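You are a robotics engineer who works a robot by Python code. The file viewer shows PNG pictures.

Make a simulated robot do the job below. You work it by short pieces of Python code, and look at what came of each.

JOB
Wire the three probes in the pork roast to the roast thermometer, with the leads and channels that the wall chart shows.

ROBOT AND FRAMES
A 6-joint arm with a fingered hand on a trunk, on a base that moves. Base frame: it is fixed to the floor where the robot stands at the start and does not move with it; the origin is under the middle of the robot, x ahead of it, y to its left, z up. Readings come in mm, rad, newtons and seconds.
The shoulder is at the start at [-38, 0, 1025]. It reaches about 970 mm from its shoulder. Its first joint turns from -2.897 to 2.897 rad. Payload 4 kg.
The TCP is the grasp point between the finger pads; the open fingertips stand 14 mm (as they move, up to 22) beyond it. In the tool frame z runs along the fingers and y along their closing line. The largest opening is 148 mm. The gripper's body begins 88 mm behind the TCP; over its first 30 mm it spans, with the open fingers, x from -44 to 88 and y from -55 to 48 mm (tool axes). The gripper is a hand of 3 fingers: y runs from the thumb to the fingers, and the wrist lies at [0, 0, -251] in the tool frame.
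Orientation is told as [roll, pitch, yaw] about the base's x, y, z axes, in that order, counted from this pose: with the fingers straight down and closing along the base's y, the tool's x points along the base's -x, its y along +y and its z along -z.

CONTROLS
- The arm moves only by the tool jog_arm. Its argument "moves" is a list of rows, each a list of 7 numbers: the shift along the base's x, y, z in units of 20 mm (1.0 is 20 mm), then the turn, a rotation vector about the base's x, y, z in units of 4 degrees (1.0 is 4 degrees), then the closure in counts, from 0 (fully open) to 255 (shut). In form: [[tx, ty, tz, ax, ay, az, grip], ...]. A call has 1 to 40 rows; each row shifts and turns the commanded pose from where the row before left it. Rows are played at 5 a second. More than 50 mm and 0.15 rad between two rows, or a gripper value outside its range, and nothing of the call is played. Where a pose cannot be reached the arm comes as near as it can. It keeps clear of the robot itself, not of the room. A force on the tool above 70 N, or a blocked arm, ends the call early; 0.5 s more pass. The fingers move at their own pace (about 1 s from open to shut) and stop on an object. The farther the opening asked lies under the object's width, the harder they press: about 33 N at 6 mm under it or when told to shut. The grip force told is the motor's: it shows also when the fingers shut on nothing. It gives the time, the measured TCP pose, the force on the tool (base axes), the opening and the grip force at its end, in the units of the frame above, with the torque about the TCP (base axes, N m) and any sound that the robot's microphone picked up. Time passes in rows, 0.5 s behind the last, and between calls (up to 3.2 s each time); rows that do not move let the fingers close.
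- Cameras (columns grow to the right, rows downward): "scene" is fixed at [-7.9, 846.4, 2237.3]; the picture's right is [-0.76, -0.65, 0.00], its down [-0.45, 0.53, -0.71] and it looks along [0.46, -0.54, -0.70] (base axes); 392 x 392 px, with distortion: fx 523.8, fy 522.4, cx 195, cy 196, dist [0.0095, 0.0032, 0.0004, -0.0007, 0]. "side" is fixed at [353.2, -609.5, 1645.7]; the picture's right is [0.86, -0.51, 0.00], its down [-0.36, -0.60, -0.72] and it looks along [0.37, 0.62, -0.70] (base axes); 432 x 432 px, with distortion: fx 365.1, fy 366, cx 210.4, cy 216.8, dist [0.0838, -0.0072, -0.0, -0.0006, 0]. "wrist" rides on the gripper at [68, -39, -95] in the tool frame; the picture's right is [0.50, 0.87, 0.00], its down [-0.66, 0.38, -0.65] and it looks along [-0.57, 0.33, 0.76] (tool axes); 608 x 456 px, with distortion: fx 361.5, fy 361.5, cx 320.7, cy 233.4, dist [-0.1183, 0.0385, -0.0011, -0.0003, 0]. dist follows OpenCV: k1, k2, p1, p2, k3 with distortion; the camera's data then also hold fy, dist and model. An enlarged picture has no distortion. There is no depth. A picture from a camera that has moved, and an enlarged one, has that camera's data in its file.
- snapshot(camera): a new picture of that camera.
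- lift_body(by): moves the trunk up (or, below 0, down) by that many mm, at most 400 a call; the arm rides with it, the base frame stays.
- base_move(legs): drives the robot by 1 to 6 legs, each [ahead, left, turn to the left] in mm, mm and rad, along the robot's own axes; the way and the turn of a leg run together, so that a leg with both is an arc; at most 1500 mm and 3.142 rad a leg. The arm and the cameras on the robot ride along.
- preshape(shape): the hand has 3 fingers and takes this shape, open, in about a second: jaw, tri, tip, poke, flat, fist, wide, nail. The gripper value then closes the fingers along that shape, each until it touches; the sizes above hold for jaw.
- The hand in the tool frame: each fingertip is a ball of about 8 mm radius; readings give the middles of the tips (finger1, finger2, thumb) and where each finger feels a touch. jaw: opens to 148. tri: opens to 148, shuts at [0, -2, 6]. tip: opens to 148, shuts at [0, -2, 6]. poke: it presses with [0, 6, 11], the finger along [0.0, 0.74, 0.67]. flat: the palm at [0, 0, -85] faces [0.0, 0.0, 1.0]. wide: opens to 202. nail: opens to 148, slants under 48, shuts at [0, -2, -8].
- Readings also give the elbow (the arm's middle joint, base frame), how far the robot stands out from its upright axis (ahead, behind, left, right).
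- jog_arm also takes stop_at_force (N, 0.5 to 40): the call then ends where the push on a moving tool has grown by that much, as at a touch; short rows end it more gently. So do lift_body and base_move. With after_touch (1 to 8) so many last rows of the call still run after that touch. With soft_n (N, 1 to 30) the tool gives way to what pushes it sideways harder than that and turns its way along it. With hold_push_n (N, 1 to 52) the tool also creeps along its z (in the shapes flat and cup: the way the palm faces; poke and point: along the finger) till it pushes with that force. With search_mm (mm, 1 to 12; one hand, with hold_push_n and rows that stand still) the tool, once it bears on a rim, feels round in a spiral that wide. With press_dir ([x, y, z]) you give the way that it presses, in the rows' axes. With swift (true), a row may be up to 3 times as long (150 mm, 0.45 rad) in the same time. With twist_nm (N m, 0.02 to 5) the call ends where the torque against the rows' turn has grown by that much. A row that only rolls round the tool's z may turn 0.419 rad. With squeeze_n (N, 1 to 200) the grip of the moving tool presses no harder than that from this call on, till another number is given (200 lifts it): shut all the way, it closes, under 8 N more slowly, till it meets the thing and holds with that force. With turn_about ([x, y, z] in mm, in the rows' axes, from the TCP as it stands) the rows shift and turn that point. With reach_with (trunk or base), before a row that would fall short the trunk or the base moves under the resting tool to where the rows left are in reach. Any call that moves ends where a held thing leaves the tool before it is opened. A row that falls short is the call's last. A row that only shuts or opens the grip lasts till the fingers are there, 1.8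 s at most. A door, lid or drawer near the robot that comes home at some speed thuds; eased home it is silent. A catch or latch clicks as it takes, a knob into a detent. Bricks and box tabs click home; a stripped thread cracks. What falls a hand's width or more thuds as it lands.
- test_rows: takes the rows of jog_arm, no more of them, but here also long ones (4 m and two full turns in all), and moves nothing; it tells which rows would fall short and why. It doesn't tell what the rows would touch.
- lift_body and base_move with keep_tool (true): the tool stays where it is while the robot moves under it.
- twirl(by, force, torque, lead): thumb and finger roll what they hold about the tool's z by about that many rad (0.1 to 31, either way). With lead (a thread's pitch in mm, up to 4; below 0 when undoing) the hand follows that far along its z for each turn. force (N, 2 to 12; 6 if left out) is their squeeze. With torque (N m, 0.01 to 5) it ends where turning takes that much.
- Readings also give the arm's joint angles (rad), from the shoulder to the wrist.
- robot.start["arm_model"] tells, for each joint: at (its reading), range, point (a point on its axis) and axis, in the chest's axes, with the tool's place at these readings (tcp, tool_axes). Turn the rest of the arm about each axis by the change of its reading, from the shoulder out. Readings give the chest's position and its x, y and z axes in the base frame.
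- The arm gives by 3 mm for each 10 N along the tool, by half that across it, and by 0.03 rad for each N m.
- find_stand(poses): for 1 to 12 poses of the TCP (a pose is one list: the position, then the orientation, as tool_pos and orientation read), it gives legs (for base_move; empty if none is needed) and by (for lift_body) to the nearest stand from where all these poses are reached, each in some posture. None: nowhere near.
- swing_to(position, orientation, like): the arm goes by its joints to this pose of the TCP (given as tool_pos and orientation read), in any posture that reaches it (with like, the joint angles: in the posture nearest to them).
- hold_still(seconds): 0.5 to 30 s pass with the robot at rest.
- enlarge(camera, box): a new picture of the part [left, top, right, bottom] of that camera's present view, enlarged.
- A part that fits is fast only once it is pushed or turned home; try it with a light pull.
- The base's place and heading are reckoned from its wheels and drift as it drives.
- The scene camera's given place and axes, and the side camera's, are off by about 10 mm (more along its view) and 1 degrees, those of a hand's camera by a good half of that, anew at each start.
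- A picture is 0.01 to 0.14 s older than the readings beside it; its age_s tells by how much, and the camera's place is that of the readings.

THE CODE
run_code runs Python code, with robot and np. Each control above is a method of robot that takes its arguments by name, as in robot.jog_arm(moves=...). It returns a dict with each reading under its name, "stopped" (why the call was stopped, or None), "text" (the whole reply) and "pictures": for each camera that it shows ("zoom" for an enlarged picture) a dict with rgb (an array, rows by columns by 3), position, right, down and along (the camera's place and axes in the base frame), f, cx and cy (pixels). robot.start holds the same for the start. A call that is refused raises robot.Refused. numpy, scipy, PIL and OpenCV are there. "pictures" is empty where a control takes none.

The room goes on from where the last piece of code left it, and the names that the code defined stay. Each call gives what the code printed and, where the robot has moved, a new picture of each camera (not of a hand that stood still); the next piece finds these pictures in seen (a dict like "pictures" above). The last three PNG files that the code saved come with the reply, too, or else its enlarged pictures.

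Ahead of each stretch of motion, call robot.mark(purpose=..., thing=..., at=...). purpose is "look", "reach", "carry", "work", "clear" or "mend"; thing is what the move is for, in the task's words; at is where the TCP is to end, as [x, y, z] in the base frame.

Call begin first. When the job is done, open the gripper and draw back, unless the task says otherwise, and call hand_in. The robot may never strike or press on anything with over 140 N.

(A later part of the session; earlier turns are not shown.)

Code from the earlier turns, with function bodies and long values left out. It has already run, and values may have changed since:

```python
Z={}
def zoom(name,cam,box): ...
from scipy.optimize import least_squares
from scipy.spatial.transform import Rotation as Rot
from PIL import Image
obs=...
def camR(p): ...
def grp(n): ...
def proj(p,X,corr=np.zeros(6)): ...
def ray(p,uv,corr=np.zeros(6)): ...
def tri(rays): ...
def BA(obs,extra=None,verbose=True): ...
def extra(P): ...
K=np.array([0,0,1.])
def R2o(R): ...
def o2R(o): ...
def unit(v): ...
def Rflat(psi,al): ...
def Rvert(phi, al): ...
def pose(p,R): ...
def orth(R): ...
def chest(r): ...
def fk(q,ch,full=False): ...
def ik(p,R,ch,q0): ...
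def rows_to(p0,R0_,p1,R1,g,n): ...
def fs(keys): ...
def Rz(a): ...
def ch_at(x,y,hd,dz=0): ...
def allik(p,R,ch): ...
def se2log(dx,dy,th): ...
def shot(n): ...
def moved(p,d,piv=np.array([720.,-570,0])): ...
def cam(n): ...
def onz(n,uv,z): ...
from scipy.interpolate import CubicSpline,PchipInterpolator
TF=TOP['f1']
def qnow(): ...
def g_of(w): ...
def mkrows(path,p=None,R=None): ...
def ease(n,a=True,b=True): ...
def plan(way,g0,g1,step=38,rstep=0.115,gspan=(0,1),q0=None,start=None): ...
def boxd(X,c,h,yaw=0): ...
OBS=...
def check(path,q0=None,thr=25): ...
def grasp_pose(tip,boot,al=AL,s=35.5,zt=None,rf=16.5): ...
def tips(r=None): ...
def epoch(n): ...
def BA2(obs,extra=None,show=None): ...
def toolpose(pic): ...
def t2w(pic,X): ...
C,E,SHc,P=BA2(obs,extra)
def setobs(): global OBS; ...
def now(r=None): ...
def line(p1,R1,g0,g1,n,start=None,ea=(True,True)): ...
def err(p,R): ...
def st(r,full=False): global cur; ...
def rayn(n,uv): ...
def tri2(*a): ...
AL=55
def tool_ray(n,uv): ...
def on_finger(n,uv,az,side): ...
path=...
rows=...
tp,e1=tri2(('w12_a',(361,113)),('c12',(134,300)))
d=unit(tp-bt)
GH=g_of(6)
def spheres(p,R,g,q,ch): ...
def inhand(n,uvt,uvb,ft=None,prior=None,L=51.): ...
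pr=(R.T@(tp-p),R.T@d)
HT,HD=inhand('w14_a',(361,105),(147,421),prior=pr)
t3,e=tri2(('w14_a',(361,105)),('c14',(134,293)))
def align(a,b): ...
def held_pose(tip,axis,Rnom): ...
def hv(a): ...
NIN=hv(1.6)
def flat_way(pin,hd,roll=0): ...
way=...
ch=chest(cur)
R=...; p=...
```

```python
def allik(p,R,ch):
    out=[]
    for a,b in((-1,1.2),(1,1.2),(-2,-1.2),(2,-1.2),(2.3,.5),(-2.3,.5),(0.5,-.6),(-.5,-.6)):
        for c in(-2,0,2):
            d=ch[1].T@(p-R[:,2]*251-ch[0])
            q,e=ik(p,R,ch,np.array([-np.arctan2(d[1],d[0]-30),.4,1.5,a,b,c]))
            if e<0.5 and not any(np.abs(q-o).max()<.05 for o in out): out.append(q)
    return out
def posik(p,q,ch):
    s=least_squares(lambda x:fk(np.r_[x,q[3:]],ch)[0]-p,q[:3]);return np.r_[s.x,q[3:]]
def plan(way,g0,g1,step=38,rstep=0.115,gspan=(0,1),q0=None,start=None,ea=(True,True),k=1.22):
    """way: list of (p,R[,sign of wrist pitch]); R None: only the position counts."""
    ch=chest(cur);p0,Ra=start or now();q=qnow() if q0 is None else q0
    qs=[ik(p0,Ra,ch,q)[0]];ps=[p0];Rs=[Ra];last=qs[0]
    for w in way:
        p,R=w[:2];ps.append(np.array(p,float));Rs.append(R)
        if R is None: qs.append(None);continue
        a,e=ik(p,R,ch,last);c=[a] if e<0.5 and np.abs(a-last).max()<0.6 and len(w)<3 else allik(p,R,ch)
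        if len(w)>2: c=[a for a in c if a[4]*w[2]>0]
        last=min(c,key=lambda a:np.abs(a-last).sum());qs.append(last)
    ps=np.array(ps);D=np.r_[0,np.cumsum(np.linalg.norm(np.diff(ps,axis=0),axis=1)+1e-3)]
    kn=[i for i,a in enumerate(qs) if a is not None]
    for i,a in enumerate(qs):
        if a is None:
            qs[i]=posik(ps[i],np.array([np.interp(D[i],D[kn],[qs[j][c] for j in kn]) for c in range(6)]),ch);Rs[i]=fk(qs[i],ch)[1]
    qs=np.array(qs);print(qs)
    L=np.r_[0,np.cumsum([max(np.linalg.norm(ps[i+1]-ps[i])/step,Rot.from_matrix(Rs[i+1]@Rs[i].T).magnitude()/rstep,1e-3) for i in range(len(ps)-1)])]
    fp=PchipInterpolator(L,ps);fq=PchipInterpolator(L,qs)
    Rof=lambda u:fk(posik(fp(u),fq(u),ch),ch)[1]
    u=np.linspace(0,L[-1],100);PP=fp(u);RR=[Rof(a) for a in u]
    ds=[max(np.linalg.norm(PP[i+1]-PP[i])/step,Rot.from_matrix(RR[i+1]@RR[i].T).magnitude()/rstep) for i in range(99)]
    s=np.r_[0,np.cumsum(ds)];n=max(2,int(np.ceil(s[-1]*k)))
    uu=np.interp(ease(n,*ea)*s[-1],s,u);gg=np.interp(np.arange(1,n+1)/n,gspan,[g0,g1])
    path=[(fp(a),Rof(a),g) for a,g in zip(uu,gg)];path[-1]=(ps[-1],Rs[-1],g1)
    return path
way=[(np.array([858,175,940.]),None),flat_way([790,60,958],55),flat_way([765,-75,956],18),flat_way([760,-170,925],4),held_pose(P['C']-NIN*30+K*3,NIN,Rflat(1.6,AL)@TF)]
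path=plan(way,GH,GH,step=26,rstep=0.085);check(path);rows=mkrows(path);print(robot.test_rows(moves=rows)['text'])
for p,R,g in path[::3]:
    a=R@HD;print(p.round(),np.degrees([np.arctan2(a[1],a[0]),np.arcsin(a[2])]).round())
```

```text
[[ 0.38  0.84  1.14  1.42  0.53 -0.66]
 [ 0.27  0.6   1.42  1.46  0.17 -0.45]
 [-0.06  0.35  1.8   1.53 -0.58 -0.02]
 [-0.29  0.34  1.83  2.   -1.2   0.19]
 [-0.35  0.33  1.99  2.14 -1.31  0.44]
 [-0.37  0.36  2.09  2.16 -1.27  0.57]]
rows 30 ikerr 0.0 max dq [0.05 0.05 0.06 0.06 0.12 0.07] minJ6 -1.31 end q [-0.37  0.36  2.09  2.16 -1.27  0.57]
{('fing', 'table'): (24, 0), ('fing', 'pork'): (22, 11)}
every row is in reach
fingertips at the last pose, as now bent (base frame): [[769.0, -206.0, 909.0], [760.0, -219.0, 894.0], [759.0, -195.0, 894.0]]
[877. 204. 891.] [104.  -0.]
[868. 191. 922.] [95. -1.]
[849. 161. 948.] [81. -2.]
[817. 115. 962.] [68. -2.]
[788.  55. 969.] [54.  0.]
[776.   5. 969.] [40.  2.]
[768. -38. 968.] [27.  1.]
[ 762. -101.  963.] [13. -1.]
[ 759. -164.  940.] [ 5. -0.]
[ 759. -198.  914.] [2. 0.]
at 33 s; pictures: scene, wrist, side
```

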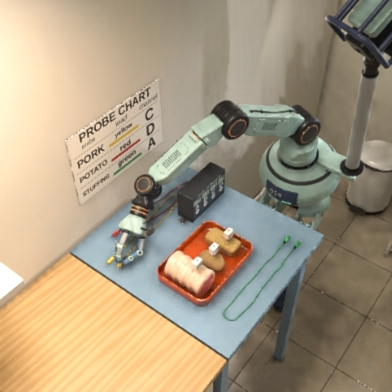

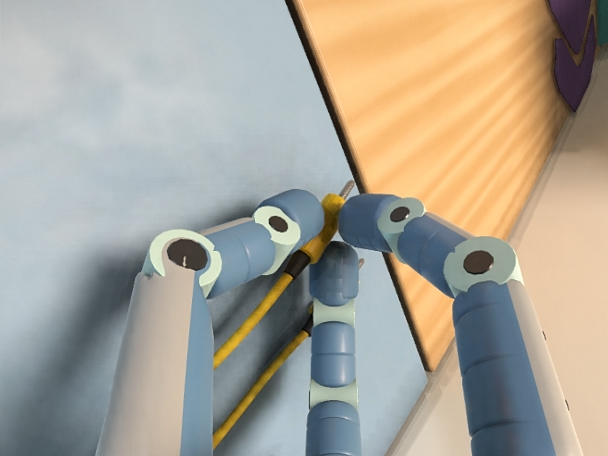

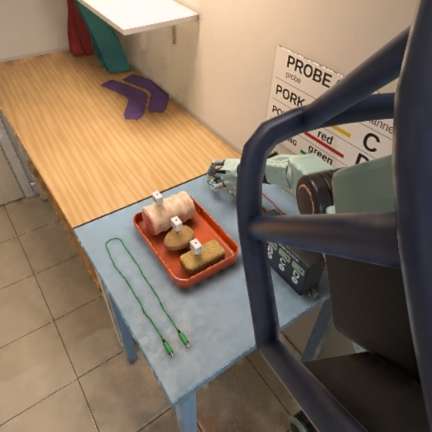

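```python
path=plan(way[:2]+[flat_way([768,-60,956],21)],GH,GH,step=26,rstep=0.085);check(path)
robot.mark(purpose='carry',thing='yellow lead plug to channel C',at=[float(a) for a in held_pose(P['C']+NIN*13,NIN,Rflat(1.6,AL)@TF)[0]])
st(robot.jog_arm(moves=mkrows(path)));err(*path[-1][:2])
zoom('c15','scene',[100,150,260,310]);
```

```text
[[ 0.38  0.84  1.14  1.42  0.53 -0.66]
 [ 0.27  0.6   1.42  1.46  0.17 -0.45]
 [-0.06  0.35  1.8   1.53 -0.58 -0.02]
 [-0.27  0.35  1.82  1.96 -1.16  0.16]]
rows 22 ikerr 0.0 max dq [0.05 0.06 0.07 0.06 0.12 0.07] minJ6 -1.16 end q [-0.27  0.35  1.82  1.96 -1.16  0.16]
{('fing', 'table'): (24, 0), ('fing', 'pork'): (22, 9)}
{'stopped': None, 't': 38.0, 'tool_pos': [765.9, -60.7, 968.4], 'orientation': [0.623, 0.79, -1.992], 'wrist_force': [0.1, -0.5, 0.5], 'torque': [0.02, -0.02, 0.01], 'gripper_width': 12.1, 'grip_force': 3.2, 'fingertips': [[6.8, 3.8, 3.4], [-11.4, 7.3, 5.1], [-0.3, -13.1, 5.9]], 'touch': [None, [-10.1, 1.1, 5.6], [-4.5, -9.6, 7.3]], 'joint angles': [-0.276, 0.353, 0.0, 1.817, 1.967, -1.164, 0.159]}
cam-derived tcp [767.45 -60.15 967.01]
pose err [ 0.12  0.44 -0.36] [-0.02 -0.13 -0.28]
at 38 s; pictures: scene, wrist, side, 128_zoom.png
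```

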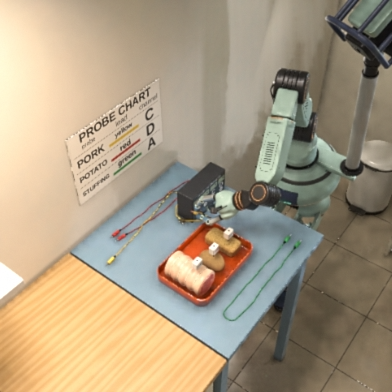

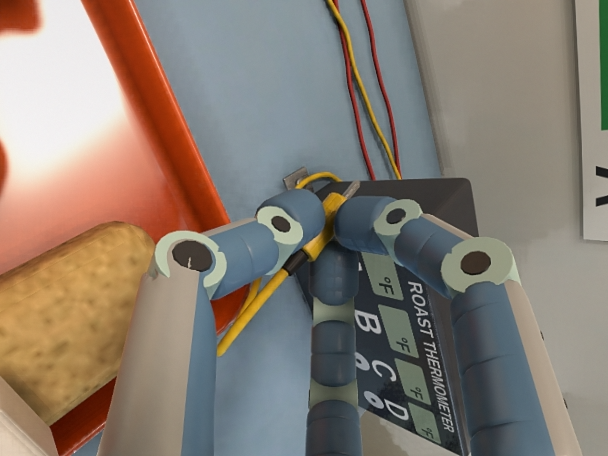

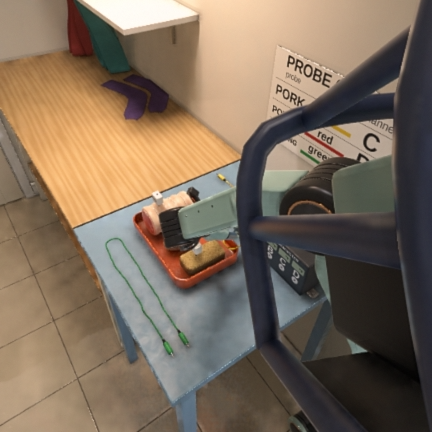

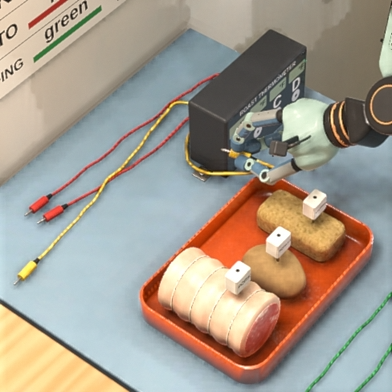

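```python
zoom('w15_a','wrist',[245,150,425,285]);zoom('c15b','scene',[187,198,222,233]);zoom('w15_b','wrist',[290,310,450,430]);
print(proj(cam('w15_b'),np.array([P[k] for k in 'BCD']),C['wrist']))
```

```text
[[187.87  15.58]
 [251.72 184.23]
 [307.25 331.29]]
at 38 s; pictures: 130_zoom.png, 131_zoom.png, 132_zoom.png
```

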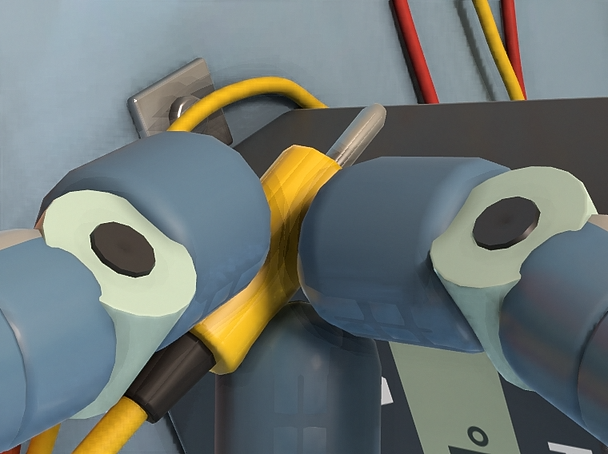

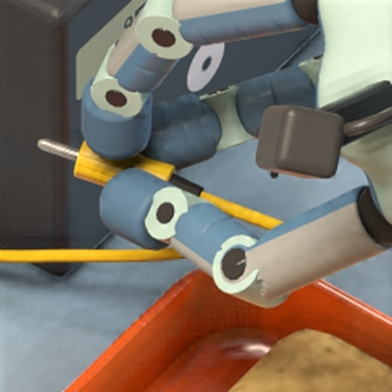

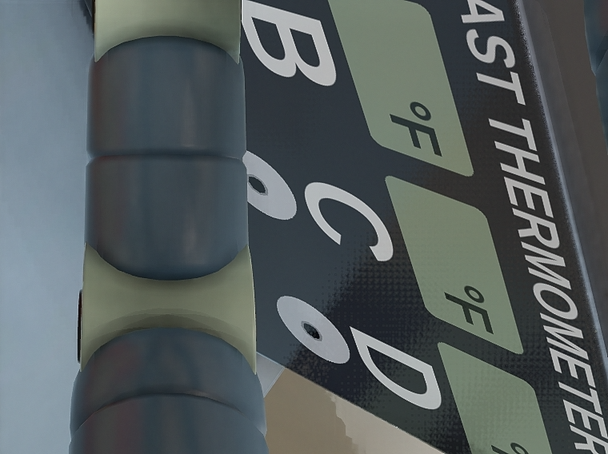

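```python
obs['w15_b']={'C':(258,185),'D':(312,331)}
t3,e=tri2(('w15_a',(380,106)),('c15b',(39,144)));b3,e2=tri2(('w15_a',(138,409)),('c15b',(202,192)));p,R=toolpose(Z['w15_a']);print(R.T@(t3-p),e,R.T@unit(t3-b3),e2,np.linalg.norm(t3-b3))
t2,d2=inhand('w15_a',(380,106),(138,409))
for k in np.array(cur['fingertips']): v=k-t2;print(TF@(v-(v@d2)*d2))
print(proj(cam('c15b'),np.array([p+R@t2,p+R@(t2-51*d2)]),C['scene']))
```

```text
[10.12  5.64 34.09] [1.14, 1.14] [0.55 0.33 0.77] [0.6, 0.6] 51.15540018382303
inhand res [-0.   -0.03 -0.07] L 50.999996803755316
tip [10.05  6.93 34.3 ] axis [0.56 0.34 0.76] virtual tip [  0.98 -12.17  34.3 ] virtual axis [ 0.01 -0.65  0.76] pinch from tip [26.2, 34.0, 34.0]
[ -0.82 -12.8  -11.07]
[11.4  -3.87 -3.5 ]
[-11.82  -3.29  -2.69]
[[ 39.09 136.35]
 [199.82 188.57]]
at 38 s; pictures: none, as the robot has not moved
```

```python
HT,HD=t2,d2
way=[flat_way([765,-135,938],10),held_pose(P['C']-NIN*22+K*2,NIN,Rflat(1.6,AL)@TF)]
path=plan(way,GH,GH,step=20,rstep=0.07);check(path)
st(robot.jog_arm(moves=mkrows(path)));err(*path[-1][:2])
zoom('w16_a','wrist',[245,120,445,290]);zoom('c16','scene',[175,170,245,240]);print(proj(cam('w16_a'),np.array([P[k] for k in 'BCD']),C['wrist']))
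```

```text
[[-0.27  0.35  1.82  1.96 -1.16  0.16]
 [-0.29  0.27  1.95  2.14 -1.19  0.25]
 [-0.32  0.29  2.12  2.18 -1.17  0.5 ]]
rows 11 ikerr 0.0 max dq [0.01 0.02 0.04 0.05 0.01 0.05] minJ6 -1.19 end q [-0.32  0.29  2.12  2.18 -1.17  0.5 ]
{}
{'stopped': 'stopped in row 7: the held thing left the tool; the commanded pose is now the measured one', 't': 39.8, 'tool_pos': [764.1, -138.3, 950.7], 'orientation': [0.522, 0.712, -2.241], 'wrist_force': [-0.4, 0.3, 0.0], 'torque': [0.01, 0.02, -0.02], 'gripper_width': 8.4, 'grip_force': 4.8, 'fingertips': [[7.4, 3.6, 4.3], [-8.2, 4.2, 4.1], [0.0, -9.0, 4.0]], 'joint angles': [-0.297, 0.267, 0.0, 1.962, 2.14, -1.183, 0.265], 'stopped in row 7': 'the held thing left the tool; the commanded pose is now the measured one'}
cam-derived tcp [ 764.79 -139.5   949.11]
pose err [-2.91 67.14 46.08] [0.01 0.19 8.12]
[[284.18 189.19]
 [357.95 344.88]
 [417.94 471.83]]
at 40 s; pictures: scene, wrist, side, 135_zoom.png, 136_zoom.png
```

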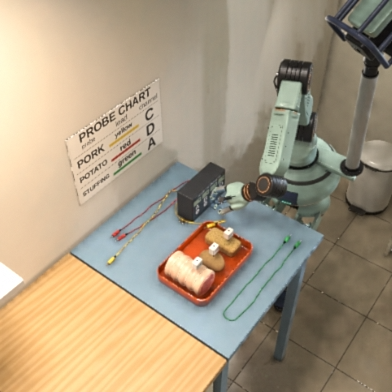

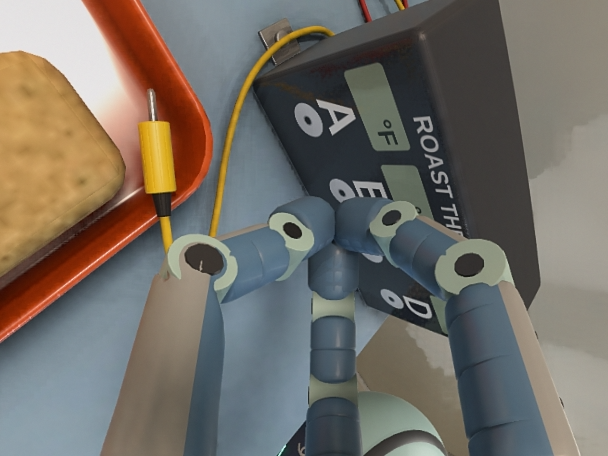

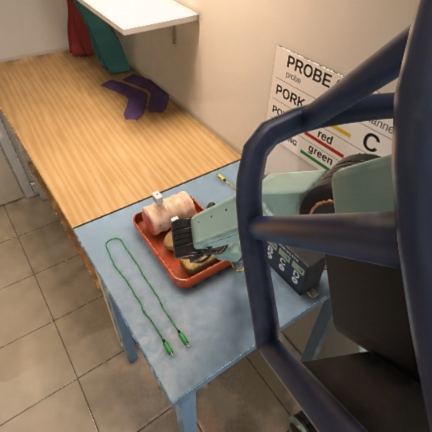

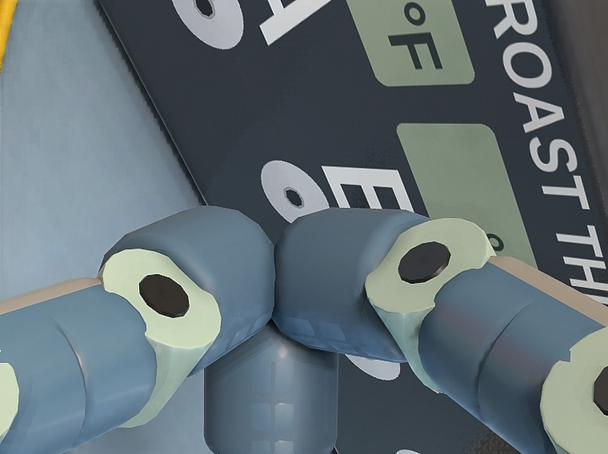

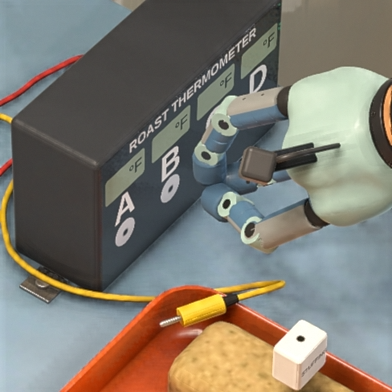

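```python
zoom('w16_b','wrist',[60,70,290,280]);zoom('c16b','scene',[196,210,236,250]);zoom('s16','side',[205,225,265,285]);
```

```text
at 40 s; pictures: 138_zoom.png, 139_zoom.png, 140_zoom.png
```

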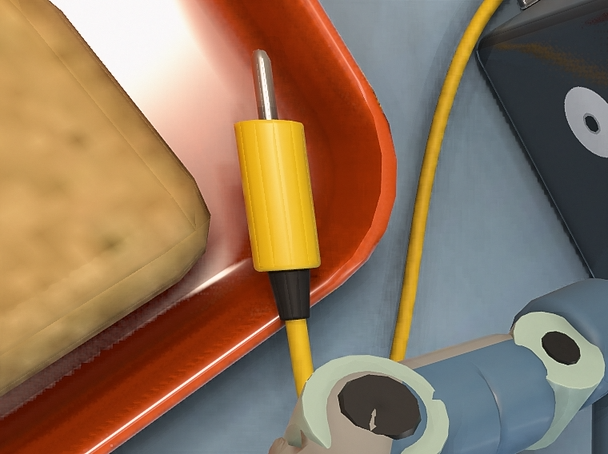

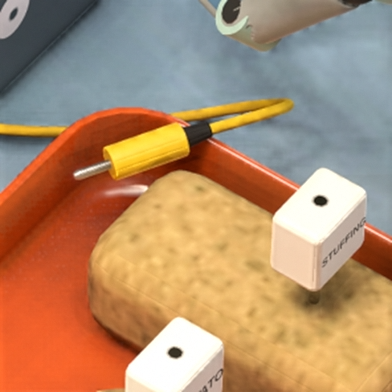

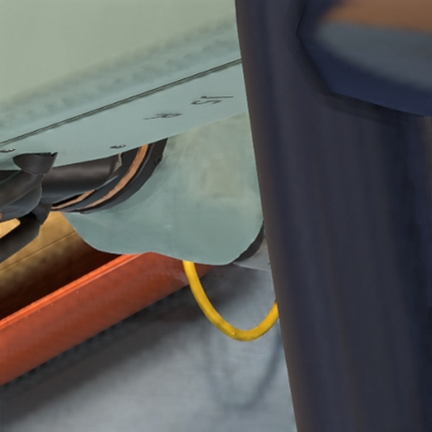

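```python
tp,e=tri2(('w16_b',(260,52)),('c16b',(75,175)));bt,e2=tri2(('w16_b',(295,319)),('c16b',(210,129)));print(tp,e,bt,e2,np.linalg.norm(tp-bt))
d=unit(tp-bt);print('heading',np.degrees(np.arctan2(d[1],d[0])),'pitch',np.degrees(np.arcsin(d[2])))
for a,b in [((236,125),(303,124)),((256,268),(319,266))]:
    o,v=rayn('w16_b',a);o,w=rayn('w16_b',b);m=unit(v+w);print('by diameter',o+m*11.9/np.arccos(v@w))
# tray rim from several views, for a range of heights
print('loop',tri2(('c16b',(293,104)),('s16',(243,337))))
for z in (872,876,880,884):
    print(z,'right rim',onz('w16_b',(90,453),z),onz('w16_b',(330,290),z),'| c',onz('c16b',(215,142),z),onz('c16b',(390,262),z),'| far rim',onz('w16_b',(322,5),z),onz('w16_b',(380,110),z),'| c',onz('c16b',(2,193),z),'| s',onz('s_tray',(425,272),z),onz('s_tray',(250,70),z),onz('s_tray',(400,312),z),onz('s_tray',(240,404),z))
for z in(885,895,905): print(z,'stuffing corner',onz('c16b',(182,171),z),onz('c16b',(92,255),z),onz('w16_b',(209,215),z),onz('s_tray',(371,275),z),onz('s_tray',(330,236),z))
```

```text
[757.76 -65.92 883.9 ] [0.48, 0.48] [ 732.91 -112.25  884.79] [0.21, 0.21] 52.581675652816884
heading 61.788318754777535 pitch -0.9707472495015107
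by diameter [750.46 -77.6  888.67]
by diameter [ 737.73 -102.49  885.81]
loop (array([ 726.27, -150.29,  872.13]), [2.15, 2.15])
872 right rim [ 688.01 -114.61  872.  ] [ 745.19 -114.82  872.  ] | c [ 734.64 -117.69  872.  ] [ 653.48 -111.22  872.  ] | far rim [779.79 -62.63 872.  ] [779.06 -86.77 872.  ] | c [778.47 -51.56 872.  ] | s [772.92 -86.14 872.  ] [777.64 163.15 872.  ] [ 737.36 -106.21  872.  ] [ 605.76 -113.24  872.  ]
876 right rim [ 688.4  -113.57  876.  ] [ 744.26 -113.79  876.  ] | c [ 732.56 -114.76  876.  ] [ 651.63 -108.31  876.  ] | far rim [778.07 -62.8  876.  ] [777.36 -86.37 876.  ] | c [776.26 -48.83 876.  ] | s [770.72 -88.76 876.  ] [775.42 159.24 876.  ] [ 735.35 -108.73  876.  ] [ 604.42 -115.73  876.  ]
880 right rim [ 688.79 -112.54  880.  ] [ 743.34 -112.75  880.  ] | c [ 730.47 -111.83  880.  ] [ 649.79 -105.4   880.  ] | far rim [776.35 -62.96 880.  ] [775.66 -85.98 880.  ] | c [774.05 -46.09 880.  ] | s [768.53 -91.39 880.  ] [773.2  155.33 880.  ] [ 733.34 -111.25  880.  ] [ 603.09 -118.22  880.  ]
884 right rim [ 689.19 -111.51  884.  ] [ 742.42 -111.71  884.  ] | c [ 728.39 -108.9   884.  ] [ 647.95 -102.49  884.  ] | far rim [774.63 -63.13 884.  ] [773.95 -85.59 884.  ] | c [771.84 -43.36 884.  ] | s [766.33 -94.01 884.  ] [770.98 151.42 884.  ] [ 731.33 -113.77  884.  ] [ 601.76 -120.7   884.  ]
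885 stuffing corner [728.64 -90.09 885.  ] [729.31 -40.01 885.  ] [731.66 -86.52 885.  ] [732.53 -76.98 885.  ] [728.14 -31.64 885.  ]
895 stuffing corner [723.42 -82.91 895.  ] [724.09 -33.19 895.  ] [730.01 -85.48 895.  ] [727.48 -83.78 895.  ] [723.15 -39.03 895.  ]
905 stuffing corner [718.21 -75.72 905.  ] [718.88 -26.37 905.  ] [728.35 -84.44 905.  ] [722.43 -90.57 905.  ] [718.16 -46.42 905.  ]
at 40 s; pictures: none, as the robot has not moved
```

```python
print('stem stuf',tri2(('s_tray',(260,298)),('c_tray',(302.5,135))),'pota',tri2(('s_tray',(185,210)),('c_tray',(227,217))),'pork',tri2(('s_tray',(113,103)),('w_probes',(516,300))))
from PIL import ImageDraw
def overlay(n,lines,fn):
    im=Image.fromarray(np.array(Z[n]['rgb']).astype('uint8'));dr=ImageDraw.Draw(im)
    for L,col in lines:
        uv=np.atleast_2d(proj(cam(n),np.array(L),C[grp(n)]))
        if len(uv)>1: dr.line([tuple(a) for a in uv],fill=col,width=1)
        else: dr.ellipse([uv[0,0]-2,uv[0,1]-2,uv[0,0]+2,uv[0,1]+2],outline=col)
    im.save(fn)
def rrect(c,h,r,z,yaw):
    out=[]
    for sx,sy,a0 in[(1,1,0),(-1,1,90),(-1,-1,180),(1,-1,270)]:
        for a in np.radians(np.linspace(a0,a0+90,8)): out.append([sx*(h[0]-r)+r*np.cos(a),sy*(h[1]-r)+r*np.sin(a),0])
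    out.append(out[0]);return np.array(out)@Rz(yaw).T+[c[0],c[1],z]
RIM=rrect((672,38),(103,150),25,879.5,1.0)
ST=[rrect((675,-61),(56,28),12,z,1.0) for z in(860,886)]+[rrect((675,-61),(48,20),6,896,1.0)]
L=[(RIM,(0,255,0))]+[(s,(0,255,255)) for s in ST]
Z['w3_fullpic']=None
overlay('w16_b',L,'o1.png');overlay('c16b',L,'o2.png');overlay('s_tray',L,'o3.png')
```

```text
stem stuf (array([652.11, -62.17, 896.99]), [0.01, 0.01]) pota (array([644.53,  26.63, 906.88]), [0.07, 0.07]) pork (array([638.45, 119.18, 940.49]), [1.05, 1.05])
at 40 s; pictures: o1.png, o2.png, o3.png
```

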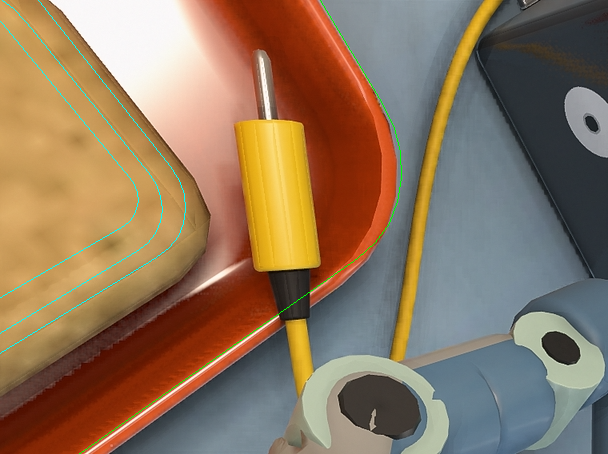

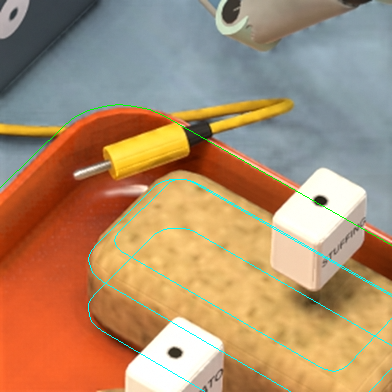

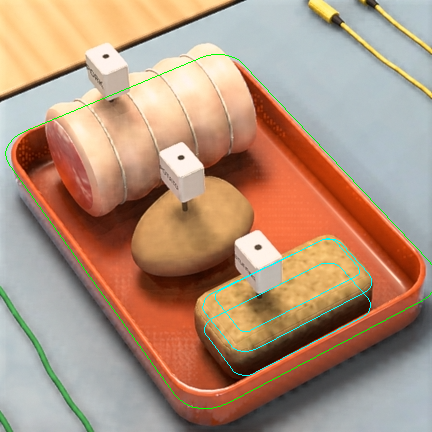

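```python
rimobs={'w16_b':[(90,453),(200,373),(330,290),(375,245),(395,195),(396,150),(380,105),(322,5)],
'c16b':[(2,191),(50,148),(75,120),(100,109),(135,108),(160,115),(215,142),(300,200),(390,260)],
's_tray':[(425,270),(420,255),(255,75),(340,168),(410,303),(330,352),(240,400),(178,385),(100,277),(20,167),(12,148),(20,132),(45,122)],
'c_tray':[(5,210),(90,125),(175,40),(200,31),(228,37),(330,108),(390,152)]}
def rrd(X,c,h,r,yaw):
    q=np.abs(((np.atleast_2d(X)[:,:2]-c)@Rz(yaw)[:2,:2]))-(np.array(h)-r);return np.linalg.norm(np.maximum(q,0),axis=1)+np.minimum(q.max(1),0)-r
def f(x): return np.concatenate([rrd(np.array([onz(n,uv,x[6]) for uv in o]),x[:2],x[2:4],x[4],x[5]) for n,o in rimobs.items()])
s=least_squares(f,[672,38,103,150,25,1,879],loss='soft_l1');RM=s.x;print(RM,s.fun.round(1))
RIM=rrect(RM[:2],RM[2:4],RM[4],RM[6],RM[5])
ST=[rrect((676,-62),(57,29),12,z,1.0) for z in(862,888)]+[rrect((676,-62),(49,21),6,897,1.0)]
L=[(RIM,(0,255,0))]+[(s,(0,255,255)) for s in ST]
overlay('w16_b',L,'o1.png');overlay('c16b',L,'o2.png');overlay('s_tray',L,'o3.png')
```

```text
[675.36  39.71  99.96 151.98  22.39   0.53 876.84] [  1.2   0.6   1.9  -0.2  -1.3  -0.2   1.2   1.4   0.2  -0.5   0.8   0.4   0.    0.6   2.4  -1.   -4.1  -5.2   0.1   1.    0.3  -5.2  -0.    0.7
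  -1.   -0.1   1.3  -0.2   0.9  -0.6  -4.1  -2.    0.2   0.1   2.2  -6.4 -12.8]
at 40 s; pictures: o1.png, o2.png, o3.png
```

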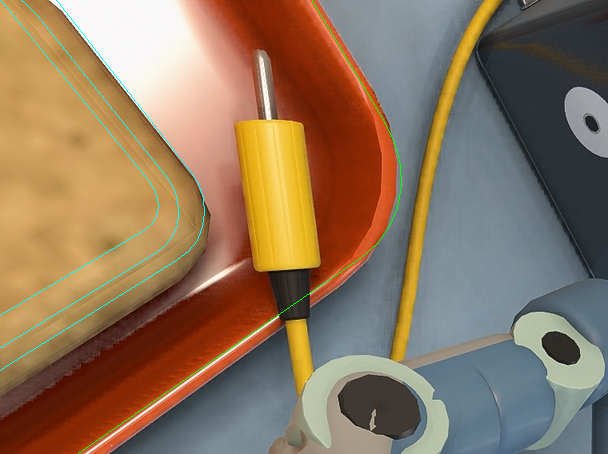

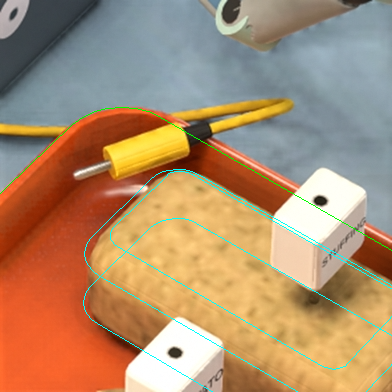

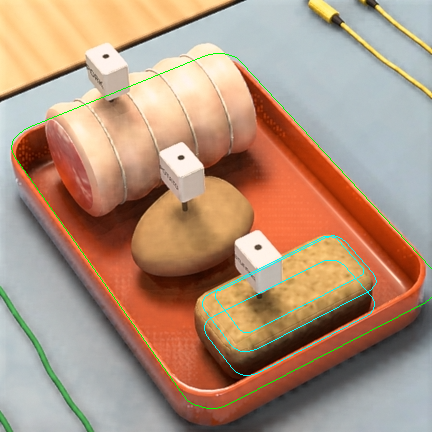

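```python
RZ=880.
def d_rim(X):
    X=np.atleast_2d(X);a=rrd(X,RM[:2],RM[2:4],RM[4],RM[5])+1.5
    return np.hypot(np.maximum(np.abs(a)-1.5,0),np.maximum(X[:,2]-RZ,0))
def d_stuf(X):
    X=np.atleast_2d(X);return boxd(X,np.array([675.5,-62,875]),np.array([56.5,29,22.])-9,1.0)-9
def fing_pts(r):
    ch_=[(r,6,8.3),((r+14+.9*(r-22)*0+r)/2,-2.5,8.5),(r+14,-11,9),((r+14+49)/2,-25,9),(49,-39,10),(42,-62,10)]
    X=[];S=[]
    for a in np.radians([30,150,-90]):
        e=np.array([np.cos(a),np.sin(a),0])
        for rr,z,s in ch_: X.append(e*rr+K*z);S.append(s)
    return np.array(X),np.array(S)
def cand(tp,d,th,roll,s,h,lat,r=19,yaw=0):
    d=Rz(yaw)@d;hd=np.degrees(np.arctan2(d[1],d[0]));Rv=Rot.from_rotvec(d*np.radians(roll)).as_matrix()@Rflat(hd,90-th)
    up=unit(-Rv[:,1]-(-Rv[:,1]@d)*d);left=np.cross(K,d)
    m=tp-d*s+up*h+left*lat
    return m-Rv@[0,r/2,6],Rv@TF
Xf,Sf=fing_pts(19);res=[]
for th in(25,30,35,40,45,50):
  for roll in range(-70,71,10):
    for s in(27,30,33):
      for h in(-5,-2,1):
        for lat in(0,-4,-8):
            p,R=cand(tp,d,th,roll,s,h,lat);X=Xf@R.T+p
            c=[(d_rim(X)-Sf).min(),(d_stuf(X)-Sf).min(),(boxd(X,*OBS['thermo'])-Sf).min(),(X[:,2]-853-Sf).min()]
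            res.append((min(c),th,roll,s,h,lat,*np.round(c,1)))
res=np.array(res)
for h in(-5,-2,1):
    for lat in(0,-4,-8):
        for thmax in(35,50):
            a=res[(res[:,4]==h)&(res[:,5]==lat)&(res[:,1]<=thmax)];print(a[np.argmax(a[:,0])])
```

```text
[-6.47 35.   50.   27.   -5.    0.   -6.4  -6.5  21.3  -5.4 ]
[-5.32 50.   60.   30.   -5.    0.   -5.3  -4.    8.3  -5.1 ]
[-5.49 35.   50.   27.   -5.   -4.   -5.5  -3.1  17.8  -5.4 ]
[ -4.27  50.   -20.    33.    -5.    -4.    -3.4   -4.3   51.3   12.8 ]
[-5.  25.  20.  30.  -5.  -8.  -5.  -4.9 47.3  7.3]
[ -4.08  50.   -20.    30.    -5.    -8.    -3.    -4.1   46.3   12.8 ]
[-5.36 35.   50.   27.   -2.    0.   -5.4  -3.6  19.3  -3.5 ]
[-4.93 50.   50.   27.   -2.    0.   -4.9  -3.6  10.6   3.8 ]
[-5.5 35.  30.  33.  -2.  -4.  -5.5 -4.7 35.2 10. ]
[ -4.49  45.   -20.    33.    -2.    -4.    -3.9   -4.5   52.    15.6 ]
[ -4.03  35.   -10.    33.    -2.    -8.    -4.    -2.2   46.8   18.3 ]
[ -2.67  50.   -20.    33.    -2.    -8.    -2.1   -2.7   48.7   15.6 ]
[-5.54 30.   50.   27.    1.    0.   -5.5  -0.6  20.9  -4.1 ]
[-5.39 50.   60.   27.    1.    0.   -5.4   2.2   2.3  -2.1 ]
[-4.58 35.   30.   33.    1.   -4.   -4.6  -2.5  33.9  12.6 ]
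[-4.43 50.   30.   33.    1.   -4.   -4.4  -2.5  24.9  15.8 ]
[ -2.57  35.   -10.    33.     1.    -8.    -1.1   -2.6   47.3   21.3 ]
[ -2.57  35.   -10.    33.     1.    -8.    -1.1   -2.6   47.3   21.3 ]
at 40 s; pictures: none, as the robot has not moved
```

```python
def clear(p,R,r):
    Xf,Sf=fing_pts(r);X=Xf@R.T+p
    a=d_rim(X)-Sf;b=d_stuf(X)-Sf
    return {'rim':(round(a.min(),1),int(a.argmin())),'stuf':(round(b.min(),1),int(b.argmin())),'th':round((boxd(X,*OBS['thermo'])-Sf).min(),1),'tips z':X[[0,6,12],2]}
tp=np.array([757.6,-66.3,884.3]);d=hv(61.8)
for th in(38,45):
  for roll in(0,-10,-17):
    print(th,roll)
    for s,h,lat in[(47,5,-3),(47,5,-14),(33,3,-11),(33,0.5,-11)]:
        print('  ',s,h,lat,clear(*cand(tp,d,th,roll,s,h,lat),19))
```

```text
38 0
   47 5 -3 {'rim': (np.float64(2.4), 6), 'stuf': (np.float64(2.9), 12), 'th': np.float64(57.6), 'tips z': array([911.76, 889.3 , 889.3 ])}
   47 5 -14 {'rim': (np.float64(1.3), 12), 'stuf': (np.float64(10.0), 12), 'th': np.float64(48.0), 'tips z': array([911.76, 889.3 , 889.3 ])}
   33 3 -11 {'rim': (np.float64(-1.0), 6), 'stuf': (np.float64(-0.3), 13), 'th': np.float64(43.7), 'tips z': array([909.76, 887.3 , 887.3 ])}
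   33 0.5 -11 {'rim': (np.float64(-3.5), 6), 'stuf': (np.float64(-0.4), 13), 'th': np.float64(43.7), 'tips z': array([907.26, 884.8 , 884.8 ])}
38 -10
   47 5 -3 {'rim': (np.float64(-0.2), 13), 'stuf': (np.float64(2.6), 12), 'th': np.float64(59.4), 'tips z': array([911.34, 892.08, 886.37])}
   47 5 -14 {'rim': (np.float64(-1.5), 12), 'stuf': (np.float64(9.5), 12), 'th': np.float64(49.9), 'tips z': array([911.34, 892.08, 886.37])}
   33 3 -11 {'rim': (np.float64(0.8), 14), 'stuf': (np.float64(-0.8), 13), 'th': np.float64(45.2), 'tips z': array([909.37, 890.11, 884.4 ])}
   33 0.5 -11 {'rim': (np.float64(-1.0), 14), 'stuf': (np.float64(-0.5), 13), 'th': np.float64(44.9), 'tips z': array([906.91, 887.65, 881.94])}
38 -17
   47 5 -3 {'rim': (np.float64(-3.5), 14), 'stuf': (np.float64(2.5), 12), 'th': np.float64(61.2), 'tips z': array([910.56, 893.89, 884.27])}
   47 5 -14 {'rim': (np.float64(-3.6), 13), 'stuf': (np.float64(9.4), 12), 'th': np.float64(51.6), 'tips z': array([910.56, 893.89, 884.27])}
   33 3 -11 {'rim': (np.float64(-2.3), 15), 'stuf': (np.float64(-0.8), 13), 'th': np.float64(46.8), 'tips z': array([908.65, 891.98, 882.36])}
   33 0.5 -11 {'rim': (np.float64(-4.6), 15), 'stuf': (np.float64(-0.3), 13), 'th': np.float64(46.1), 'tips z': array([906.26, 889.59, 879.97])}
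45 0
   47 5 -3 {'rim': (np.float64(2.4), 6), 'stuf': (np.float64(2.9), 12), 'th': np.float64(56.9), 'tips z': array([909.45, 889.3 , 889.3 ])}
   47 5 -14 {'rim': (np.float64(1.3), 12), 'stuf': (np.float64(10.0), 12), 'th': np.float64(47.3), 'tips z': array([909.45, 889.3 , 889.3 ])}
   33 3 -11 {'rim': (np.float64(-1.0), 6), 'stuf': (np.float64(-0.4), 13), 'th': np.float64(43.0), 'tips z': array([907.45, 887.3 , 887.3 ])}
   33 0.5 -11 {'rim': (np.float64(-3.5), 6), 'stuf': (np.float64(-0.6), 13), 'th': np.float64(43.0), 'tips z': array([904.95, 884.8 , 884.8 ])}
45 -10
   47 5 -3 {'rim': (np.float64(1.0), 13), 'stuf': (np.float64(2.6), 12), 'th': np.float64(59.4), 'tips z': array([909.07, 892.08, 886.37])}
   47 5 -14 {'rim': (np.float64(-1.5), 12), 'stuf': (np.float64(9.5), 12), 'th': np.float64(49.9), 'tips z': array([909.07, 892.08, 886.37])}
   33 3 -11 {'rim': (np.float64(1.8), 6), 'stuf': (np.float64(-1.2), 13), 'th': np.float64(45.2), 'tips z': array([907.1 , 890.11, 884.4 ])}
   33 0.5 -11 {'rim': (np.float64(-0.7), 6), 'stuf': (np.float64(-0.9), 13), 'th': np.float64(44.8), 'tips z': array([904.64, 887.65, 881.94])}
45 -17
   47 5 -3 {'rim': (np.float64(-1.6), 13), 'stuf': (np.float64(2.5), 12), 'th': np.float64(61.3), 'tips z': array([908.35, 893.89, 884.27])}
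   47 5 -14 {'rim': (np.float64(-3.3), 12), 'stuf': (np.float64(9.4), 12), 'th': np.float64(51.8), 'tips z': array([908.35, 893.89, 884.27])}
   33 3 -11 {'rim': (np.float64(0.5), 14), 'stuf': (np.float64(-1.3), 13), 'th': np.float64(46.9), 'tips z': array([906.44, 891.98, 882.36])}
   33 0.5 -11 {'rim': (np.float64(-1.1), 15), 'stuf': (np.float64(-0.8), 13), 'th': np.float64(46.3), 'tips z': array([904.05, 889.59, 879.97])}
at 40 s; pictures: none, as the robot has not moved
```

```python
G3=g_of(22)
p1,R1=cand(tp,d,38,-8,47,5.5,-2)
path=plan([(p1+K*12,R1,-1)],255,G3,step=22,rstep=0.1,gspan=(0,.6));check(path)
print([min(clear(p,R,19)[k][0] for k in('rim','stuf')) for p,R,g in path])
robot.mark(purpose='mend',thing='yellow lead, first plug',at=[float(a) for a in p1])
st(robot.jog_arm(moves=mkrows(path)));err(*path[-1][:2]);print(tips())
zoom('w17','wrist',[215,110,455,290]);zoom('c17','scene',[196,205,236,245]);zoom('s17','side',[205,220,265,280]);
print(proj(cam('w17'),np.array([tp,tp-51*d]),C['wrist']))
```

```text
[[-0.29  0.27  1.96  2.14 -1.18  0.26]
 [-0.26  0.18  2.34  1.27 -0.75  0.31]]
rows 12 ikerr 0.0 max dq [0.02 0.01 0.04 0.09 0.05 0.  ] minJ6 -1.18 end q [-0.26  0.18  2.34  1.27 -0.75  0.31]
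{('fing', 'tray'): (13, 11), ('fing', 'food'): (-4, 11)}
[np.float64(47.6), np.float64(43.9), np.float64(40.0), np.float64(36.3), np.float64(32.8), np.float64(28.9), np.float64(24.7), np.float64(19.6), np.float64(14.2), np.float64(9.7), np.float64(6.8), np.float64(5.2)]
{'stopped': None, 't': 43.0, 'tool_pos': [734.5, -105.9, 913.5], 'orientation': [0.699, 0.651, -1.221], 'wrist_force': [0.8, -1.9, 2.5], 'torque': [-0.01, 0.04, 0.01], 'gripper_width': 22.1, 'grip_force': 0.1, 'fingertips': [[16.4, 9.0, 6.2], [-15.5, 10.2, 4.9], [0.2, -16.2, 4.0]], 'touch': [None, None, [3.4, -16.8, 14.3]], 'joint angles': [-0.26, 0.173, 0.0, 2.34, 1.278, -0.745, 0.304]}
cam-derived tcp [ 735.45 -105.56  913.95]
pose err [-0.19  1.02  1.13] [ 0.01 -0.04  0.44]
[[ 741.38  -90.16  924.71]
 [ 750.58 -114.95  906.78]
 [ 723.34 -101.14  903.35]]
[[305.29 128.51]
 [146.29 327.22]]
at 43 s; pictures: scene, wrist, side, 143_zoom.png, 144_zoom.png, 145_zoom.png
```

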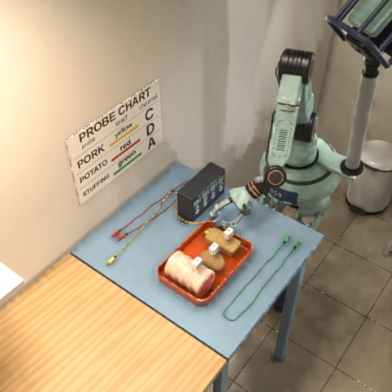

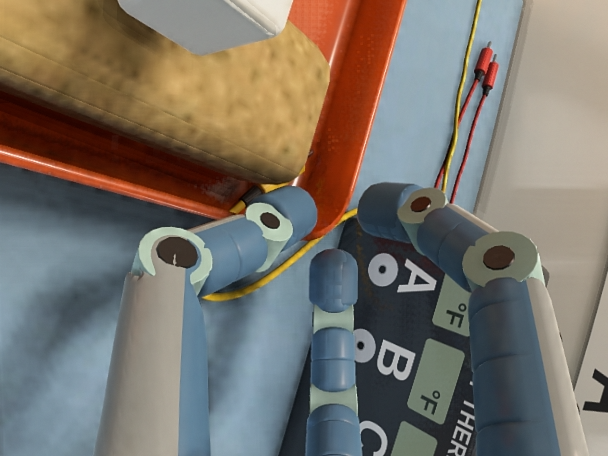

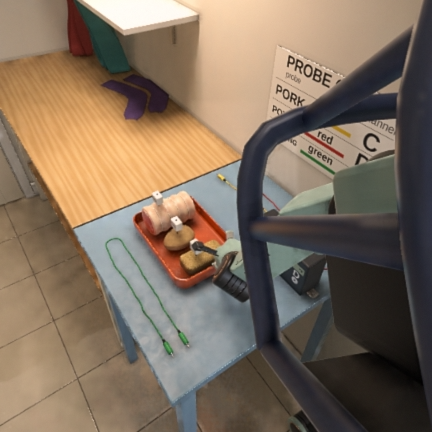

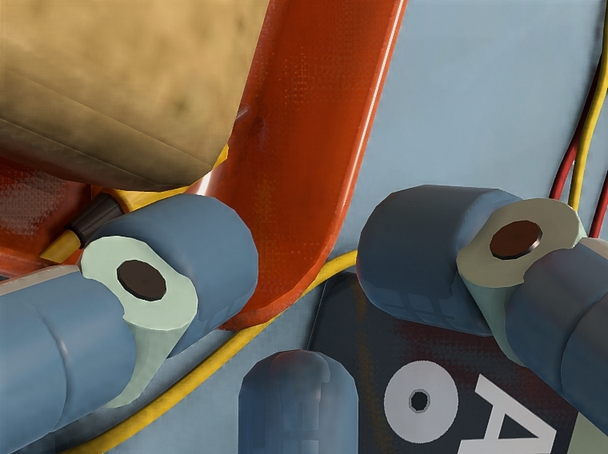

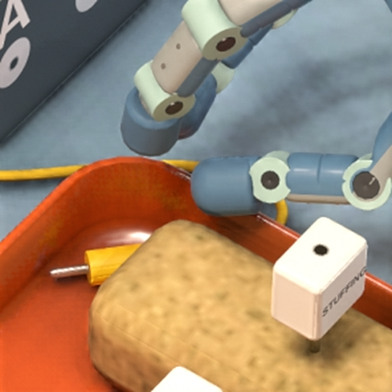

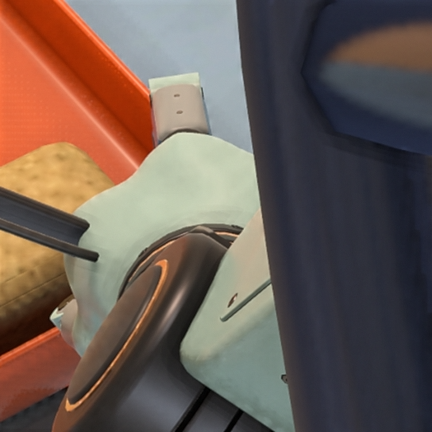

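```python
p,R=now();print('touch',R@np.array(cur['touch'][2])+p)
for z in(856,859,862,866): print(z,'tip',onz('c17',(52,272),z),'front',onz('c17',(90,267),z),'boot',onz('w17',(75,238),z),'rear',onz('w17',(115,203),z))
zoom('w17b','wrist',[120,150,380,345]);zoom('c17b','scene',[170,195,250,275]);zoom('s17b','side',[160,215,260,315]);
print(proj(cam('c17b'),P['stuf'],C['scene']),proj(cam('c17b'),P['pota'],C['scene']))
```

```text
touch [726.52 -91.92 898.71]
856 tip [764.65 -62.42 856.  ] front [755.6  -72.71 856.  ] boot [735.08 -99.23 856.  ] rear [741.74 -90.02 856.  ]
859 tip [763.04 -60.37 859.  ] front [754.01 -70.64 859.  ] boot [732.85 -99.43 859.  ] rear [739.36 -90.41 859.  ]
862 tip [761.43 -58.32 862.  ] front [752.42 -68.57 862.  ] boot [730.61 -99.62 862.  ] rear [736.99 -90.8  862.  ]
866 tip [759.29 -55.59 866.  ] front [750.3 -65.8 866. ] boot [727.64 -99.89 866.  ] rear [733.82 -91.33 866.  ]
[287.51 173.71] [214.86 249.83]
at 43 s; pictures: 147_zoom.png, 148_zoom.png, 149_zoom.png
```

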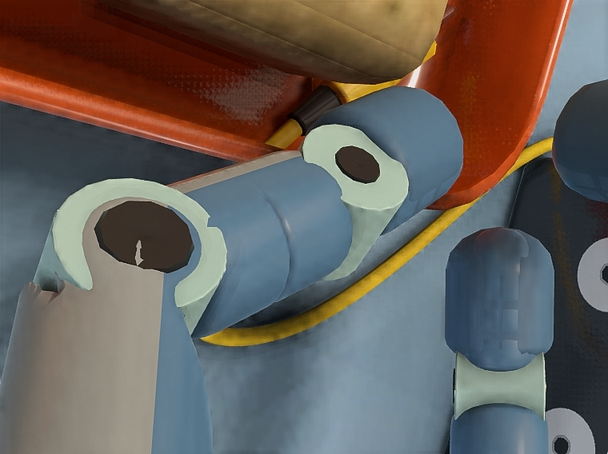

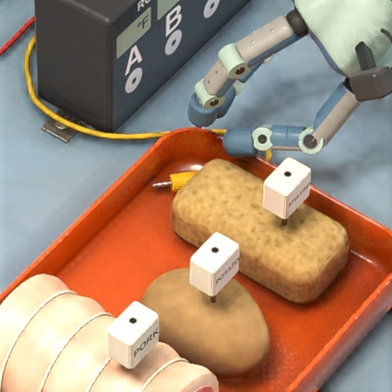

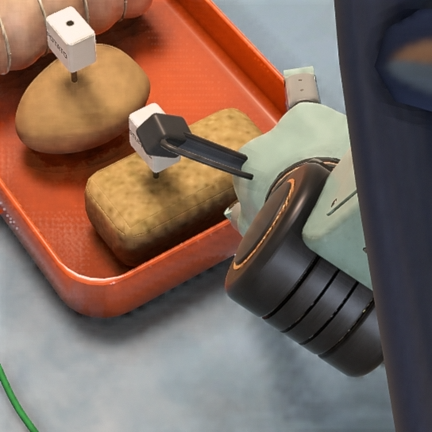

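```python
zoom('w17c','wrist',[195,165,295,240]);zoom('c17c','scene',[212,215,238,241]);print(cam('w17c')['position'])
for z in(856,862,868,874,880): print(z,'w end',onz('w17b',(271,146),z),'c out',onz('c17',(283,205),z),onz('c17',(280,226),z),'w apex',onz('w17b',(203,339),z))
```

```text
[ 641.8 -113.4  993.5]
856 w end [ 730.28 -104.94  856.  ] c out [ 719.81 -139.28  856.  ] [ 714.64 -130.54  856.  ] w apex [ 728.59 -146.53  856.  ]
862 w end [ 726.02 -105.09  862.  ] c out [ 716.78 -134.84  862.  ] [ 711.64 -126.14  862.  ] w apex [ 724.4  -144.91  862.  ]
868 w end [ 721.76 -105.24  868.  ] c out [ 713.76 -130.41  868.  ] [ 708.64 -121.74  868.  ] w apex [ 720.21 -143.28  868.  ]
874 w end [ 717.5 -105.4  874. ] c out [ 710.74 -125.97  874.  ] [ 705.64 -117.35  874.  ] w apex [ 716.02 -141.65  874.  ]
880 w end [ 713.24 -105.55  880.  ] c out [ 707.71 -121.53  880.  ] [ 702.64 -112.95  880.  ] w apex [ 711.84 -140.02  880.  ]
at 43 s; pictures: 150_zoom.png, 151_zoom.png
```

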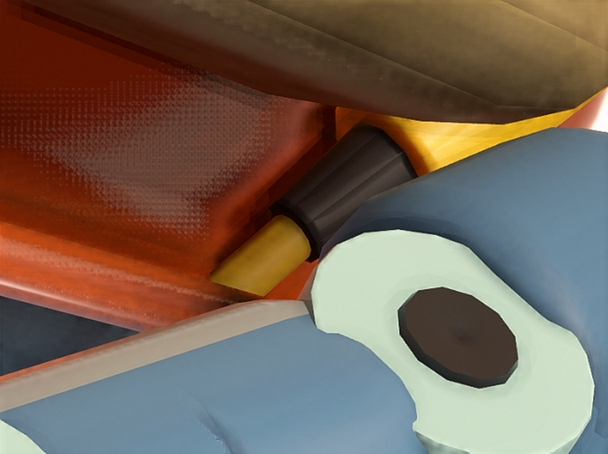

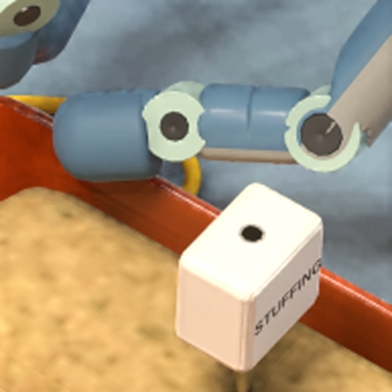

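```python
def pinch_pose(m,hd,al,roll=0,r=16.5):
    Rv=Rot.from_rotvec(hv(hd)*np.radians(roll)).as_matrix()@Rflat(hd,al);return np.array(m,float)-Rv@[0,r/2,6],Rv@TF
p,R=now()
p2,R2=pinch_pose([716,-138,892],72,42,r=19)
path=plan([(p+np.array([-2,-12,5]),None),(p2,R2,-1)],G3,G3,step=14,rstep=0.08);check(path)
print([min(clear(p,R,19)[k][0] for k in('rim','stuf')) for p,R,g in path])
rows=mkrows(path);t=robot.test_rows(moves=rows)['text'];print(t)
if t.startswith('every'):
    robot.mark(purpose='mend',thing='yellow lead, behind its first plug',at=[714,-125,872])
    st(robot.jog_arm(moves=rows));err(*path[-1][:2]);print(tips())
    zoom('w18','wrist',[130,120,450,360]);zoom('c18','scene',[200,205,240,245]);zoom('s18','side',[205,235,265,295]);
```

```text
[[-0.25  0.17  2.34  1.27 -0.74  0.31]
 [-0.22  0.1   2.39  1.21 -0.64  0.33]
 [-0.15  0.05  2.43  1.08 -0.41  0.38]]
rows 5 ikerr 0.0 max dq [0.03 0.05 0.03 0.05 0.08 0.02] minJ6 -0.74 end q [-0.15  0.05  2.43  1.08 -0.41  0.38]
{('fing', 'tray'): (8, 4), ('fing', 'food'): (3, 0)}
[np.float64(13.8), np.float64(18.5), np.float64(18.2), np.float64(16.6), np.float64(15.8)]
every row is in reach
fingertips at the last pose, as now bent (base frame): [[722.0, -119.0, 911.0], [731.0, -144.0, 893.0], [701.0, -134.0, 893.0]]
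{'stopped': None, 't': 44.9, 'tool_pos': [715.7, -136.1, 902.1], 'orientation': [0.426, 0.624, -1.227], 'wrist_force': [0.0, 0.7, 0.0], 'torque': [-0.02, 0.01, 0.01], 'gripper_width': 21.9, 'grip_force': 0.1, 'fingertips': [[16.4, 9.0, 6.2], [-15.5, 10.2, 4.9], [-0.7, -19.2, 6.8]], 'joint angles': [-0.157, 0.052, 0.0, 2.438, 1.07, -0.421, 0.4]}
cam-derived tcp [ 717.5  -135.86  901.74]
pose err [ 0.56 -0.76 -1.07] [ 0.29 -0.11 -0.33]
[[ 722.78 -118.64  909.75]
 [ 732.35 -143.79  892.52]
 [ 701.12 -133.57  889.84]]
at 45 s; pictures: scene, wrist, side, 155_zoom.png, 156_zoom.png, 157_zoom.png
```

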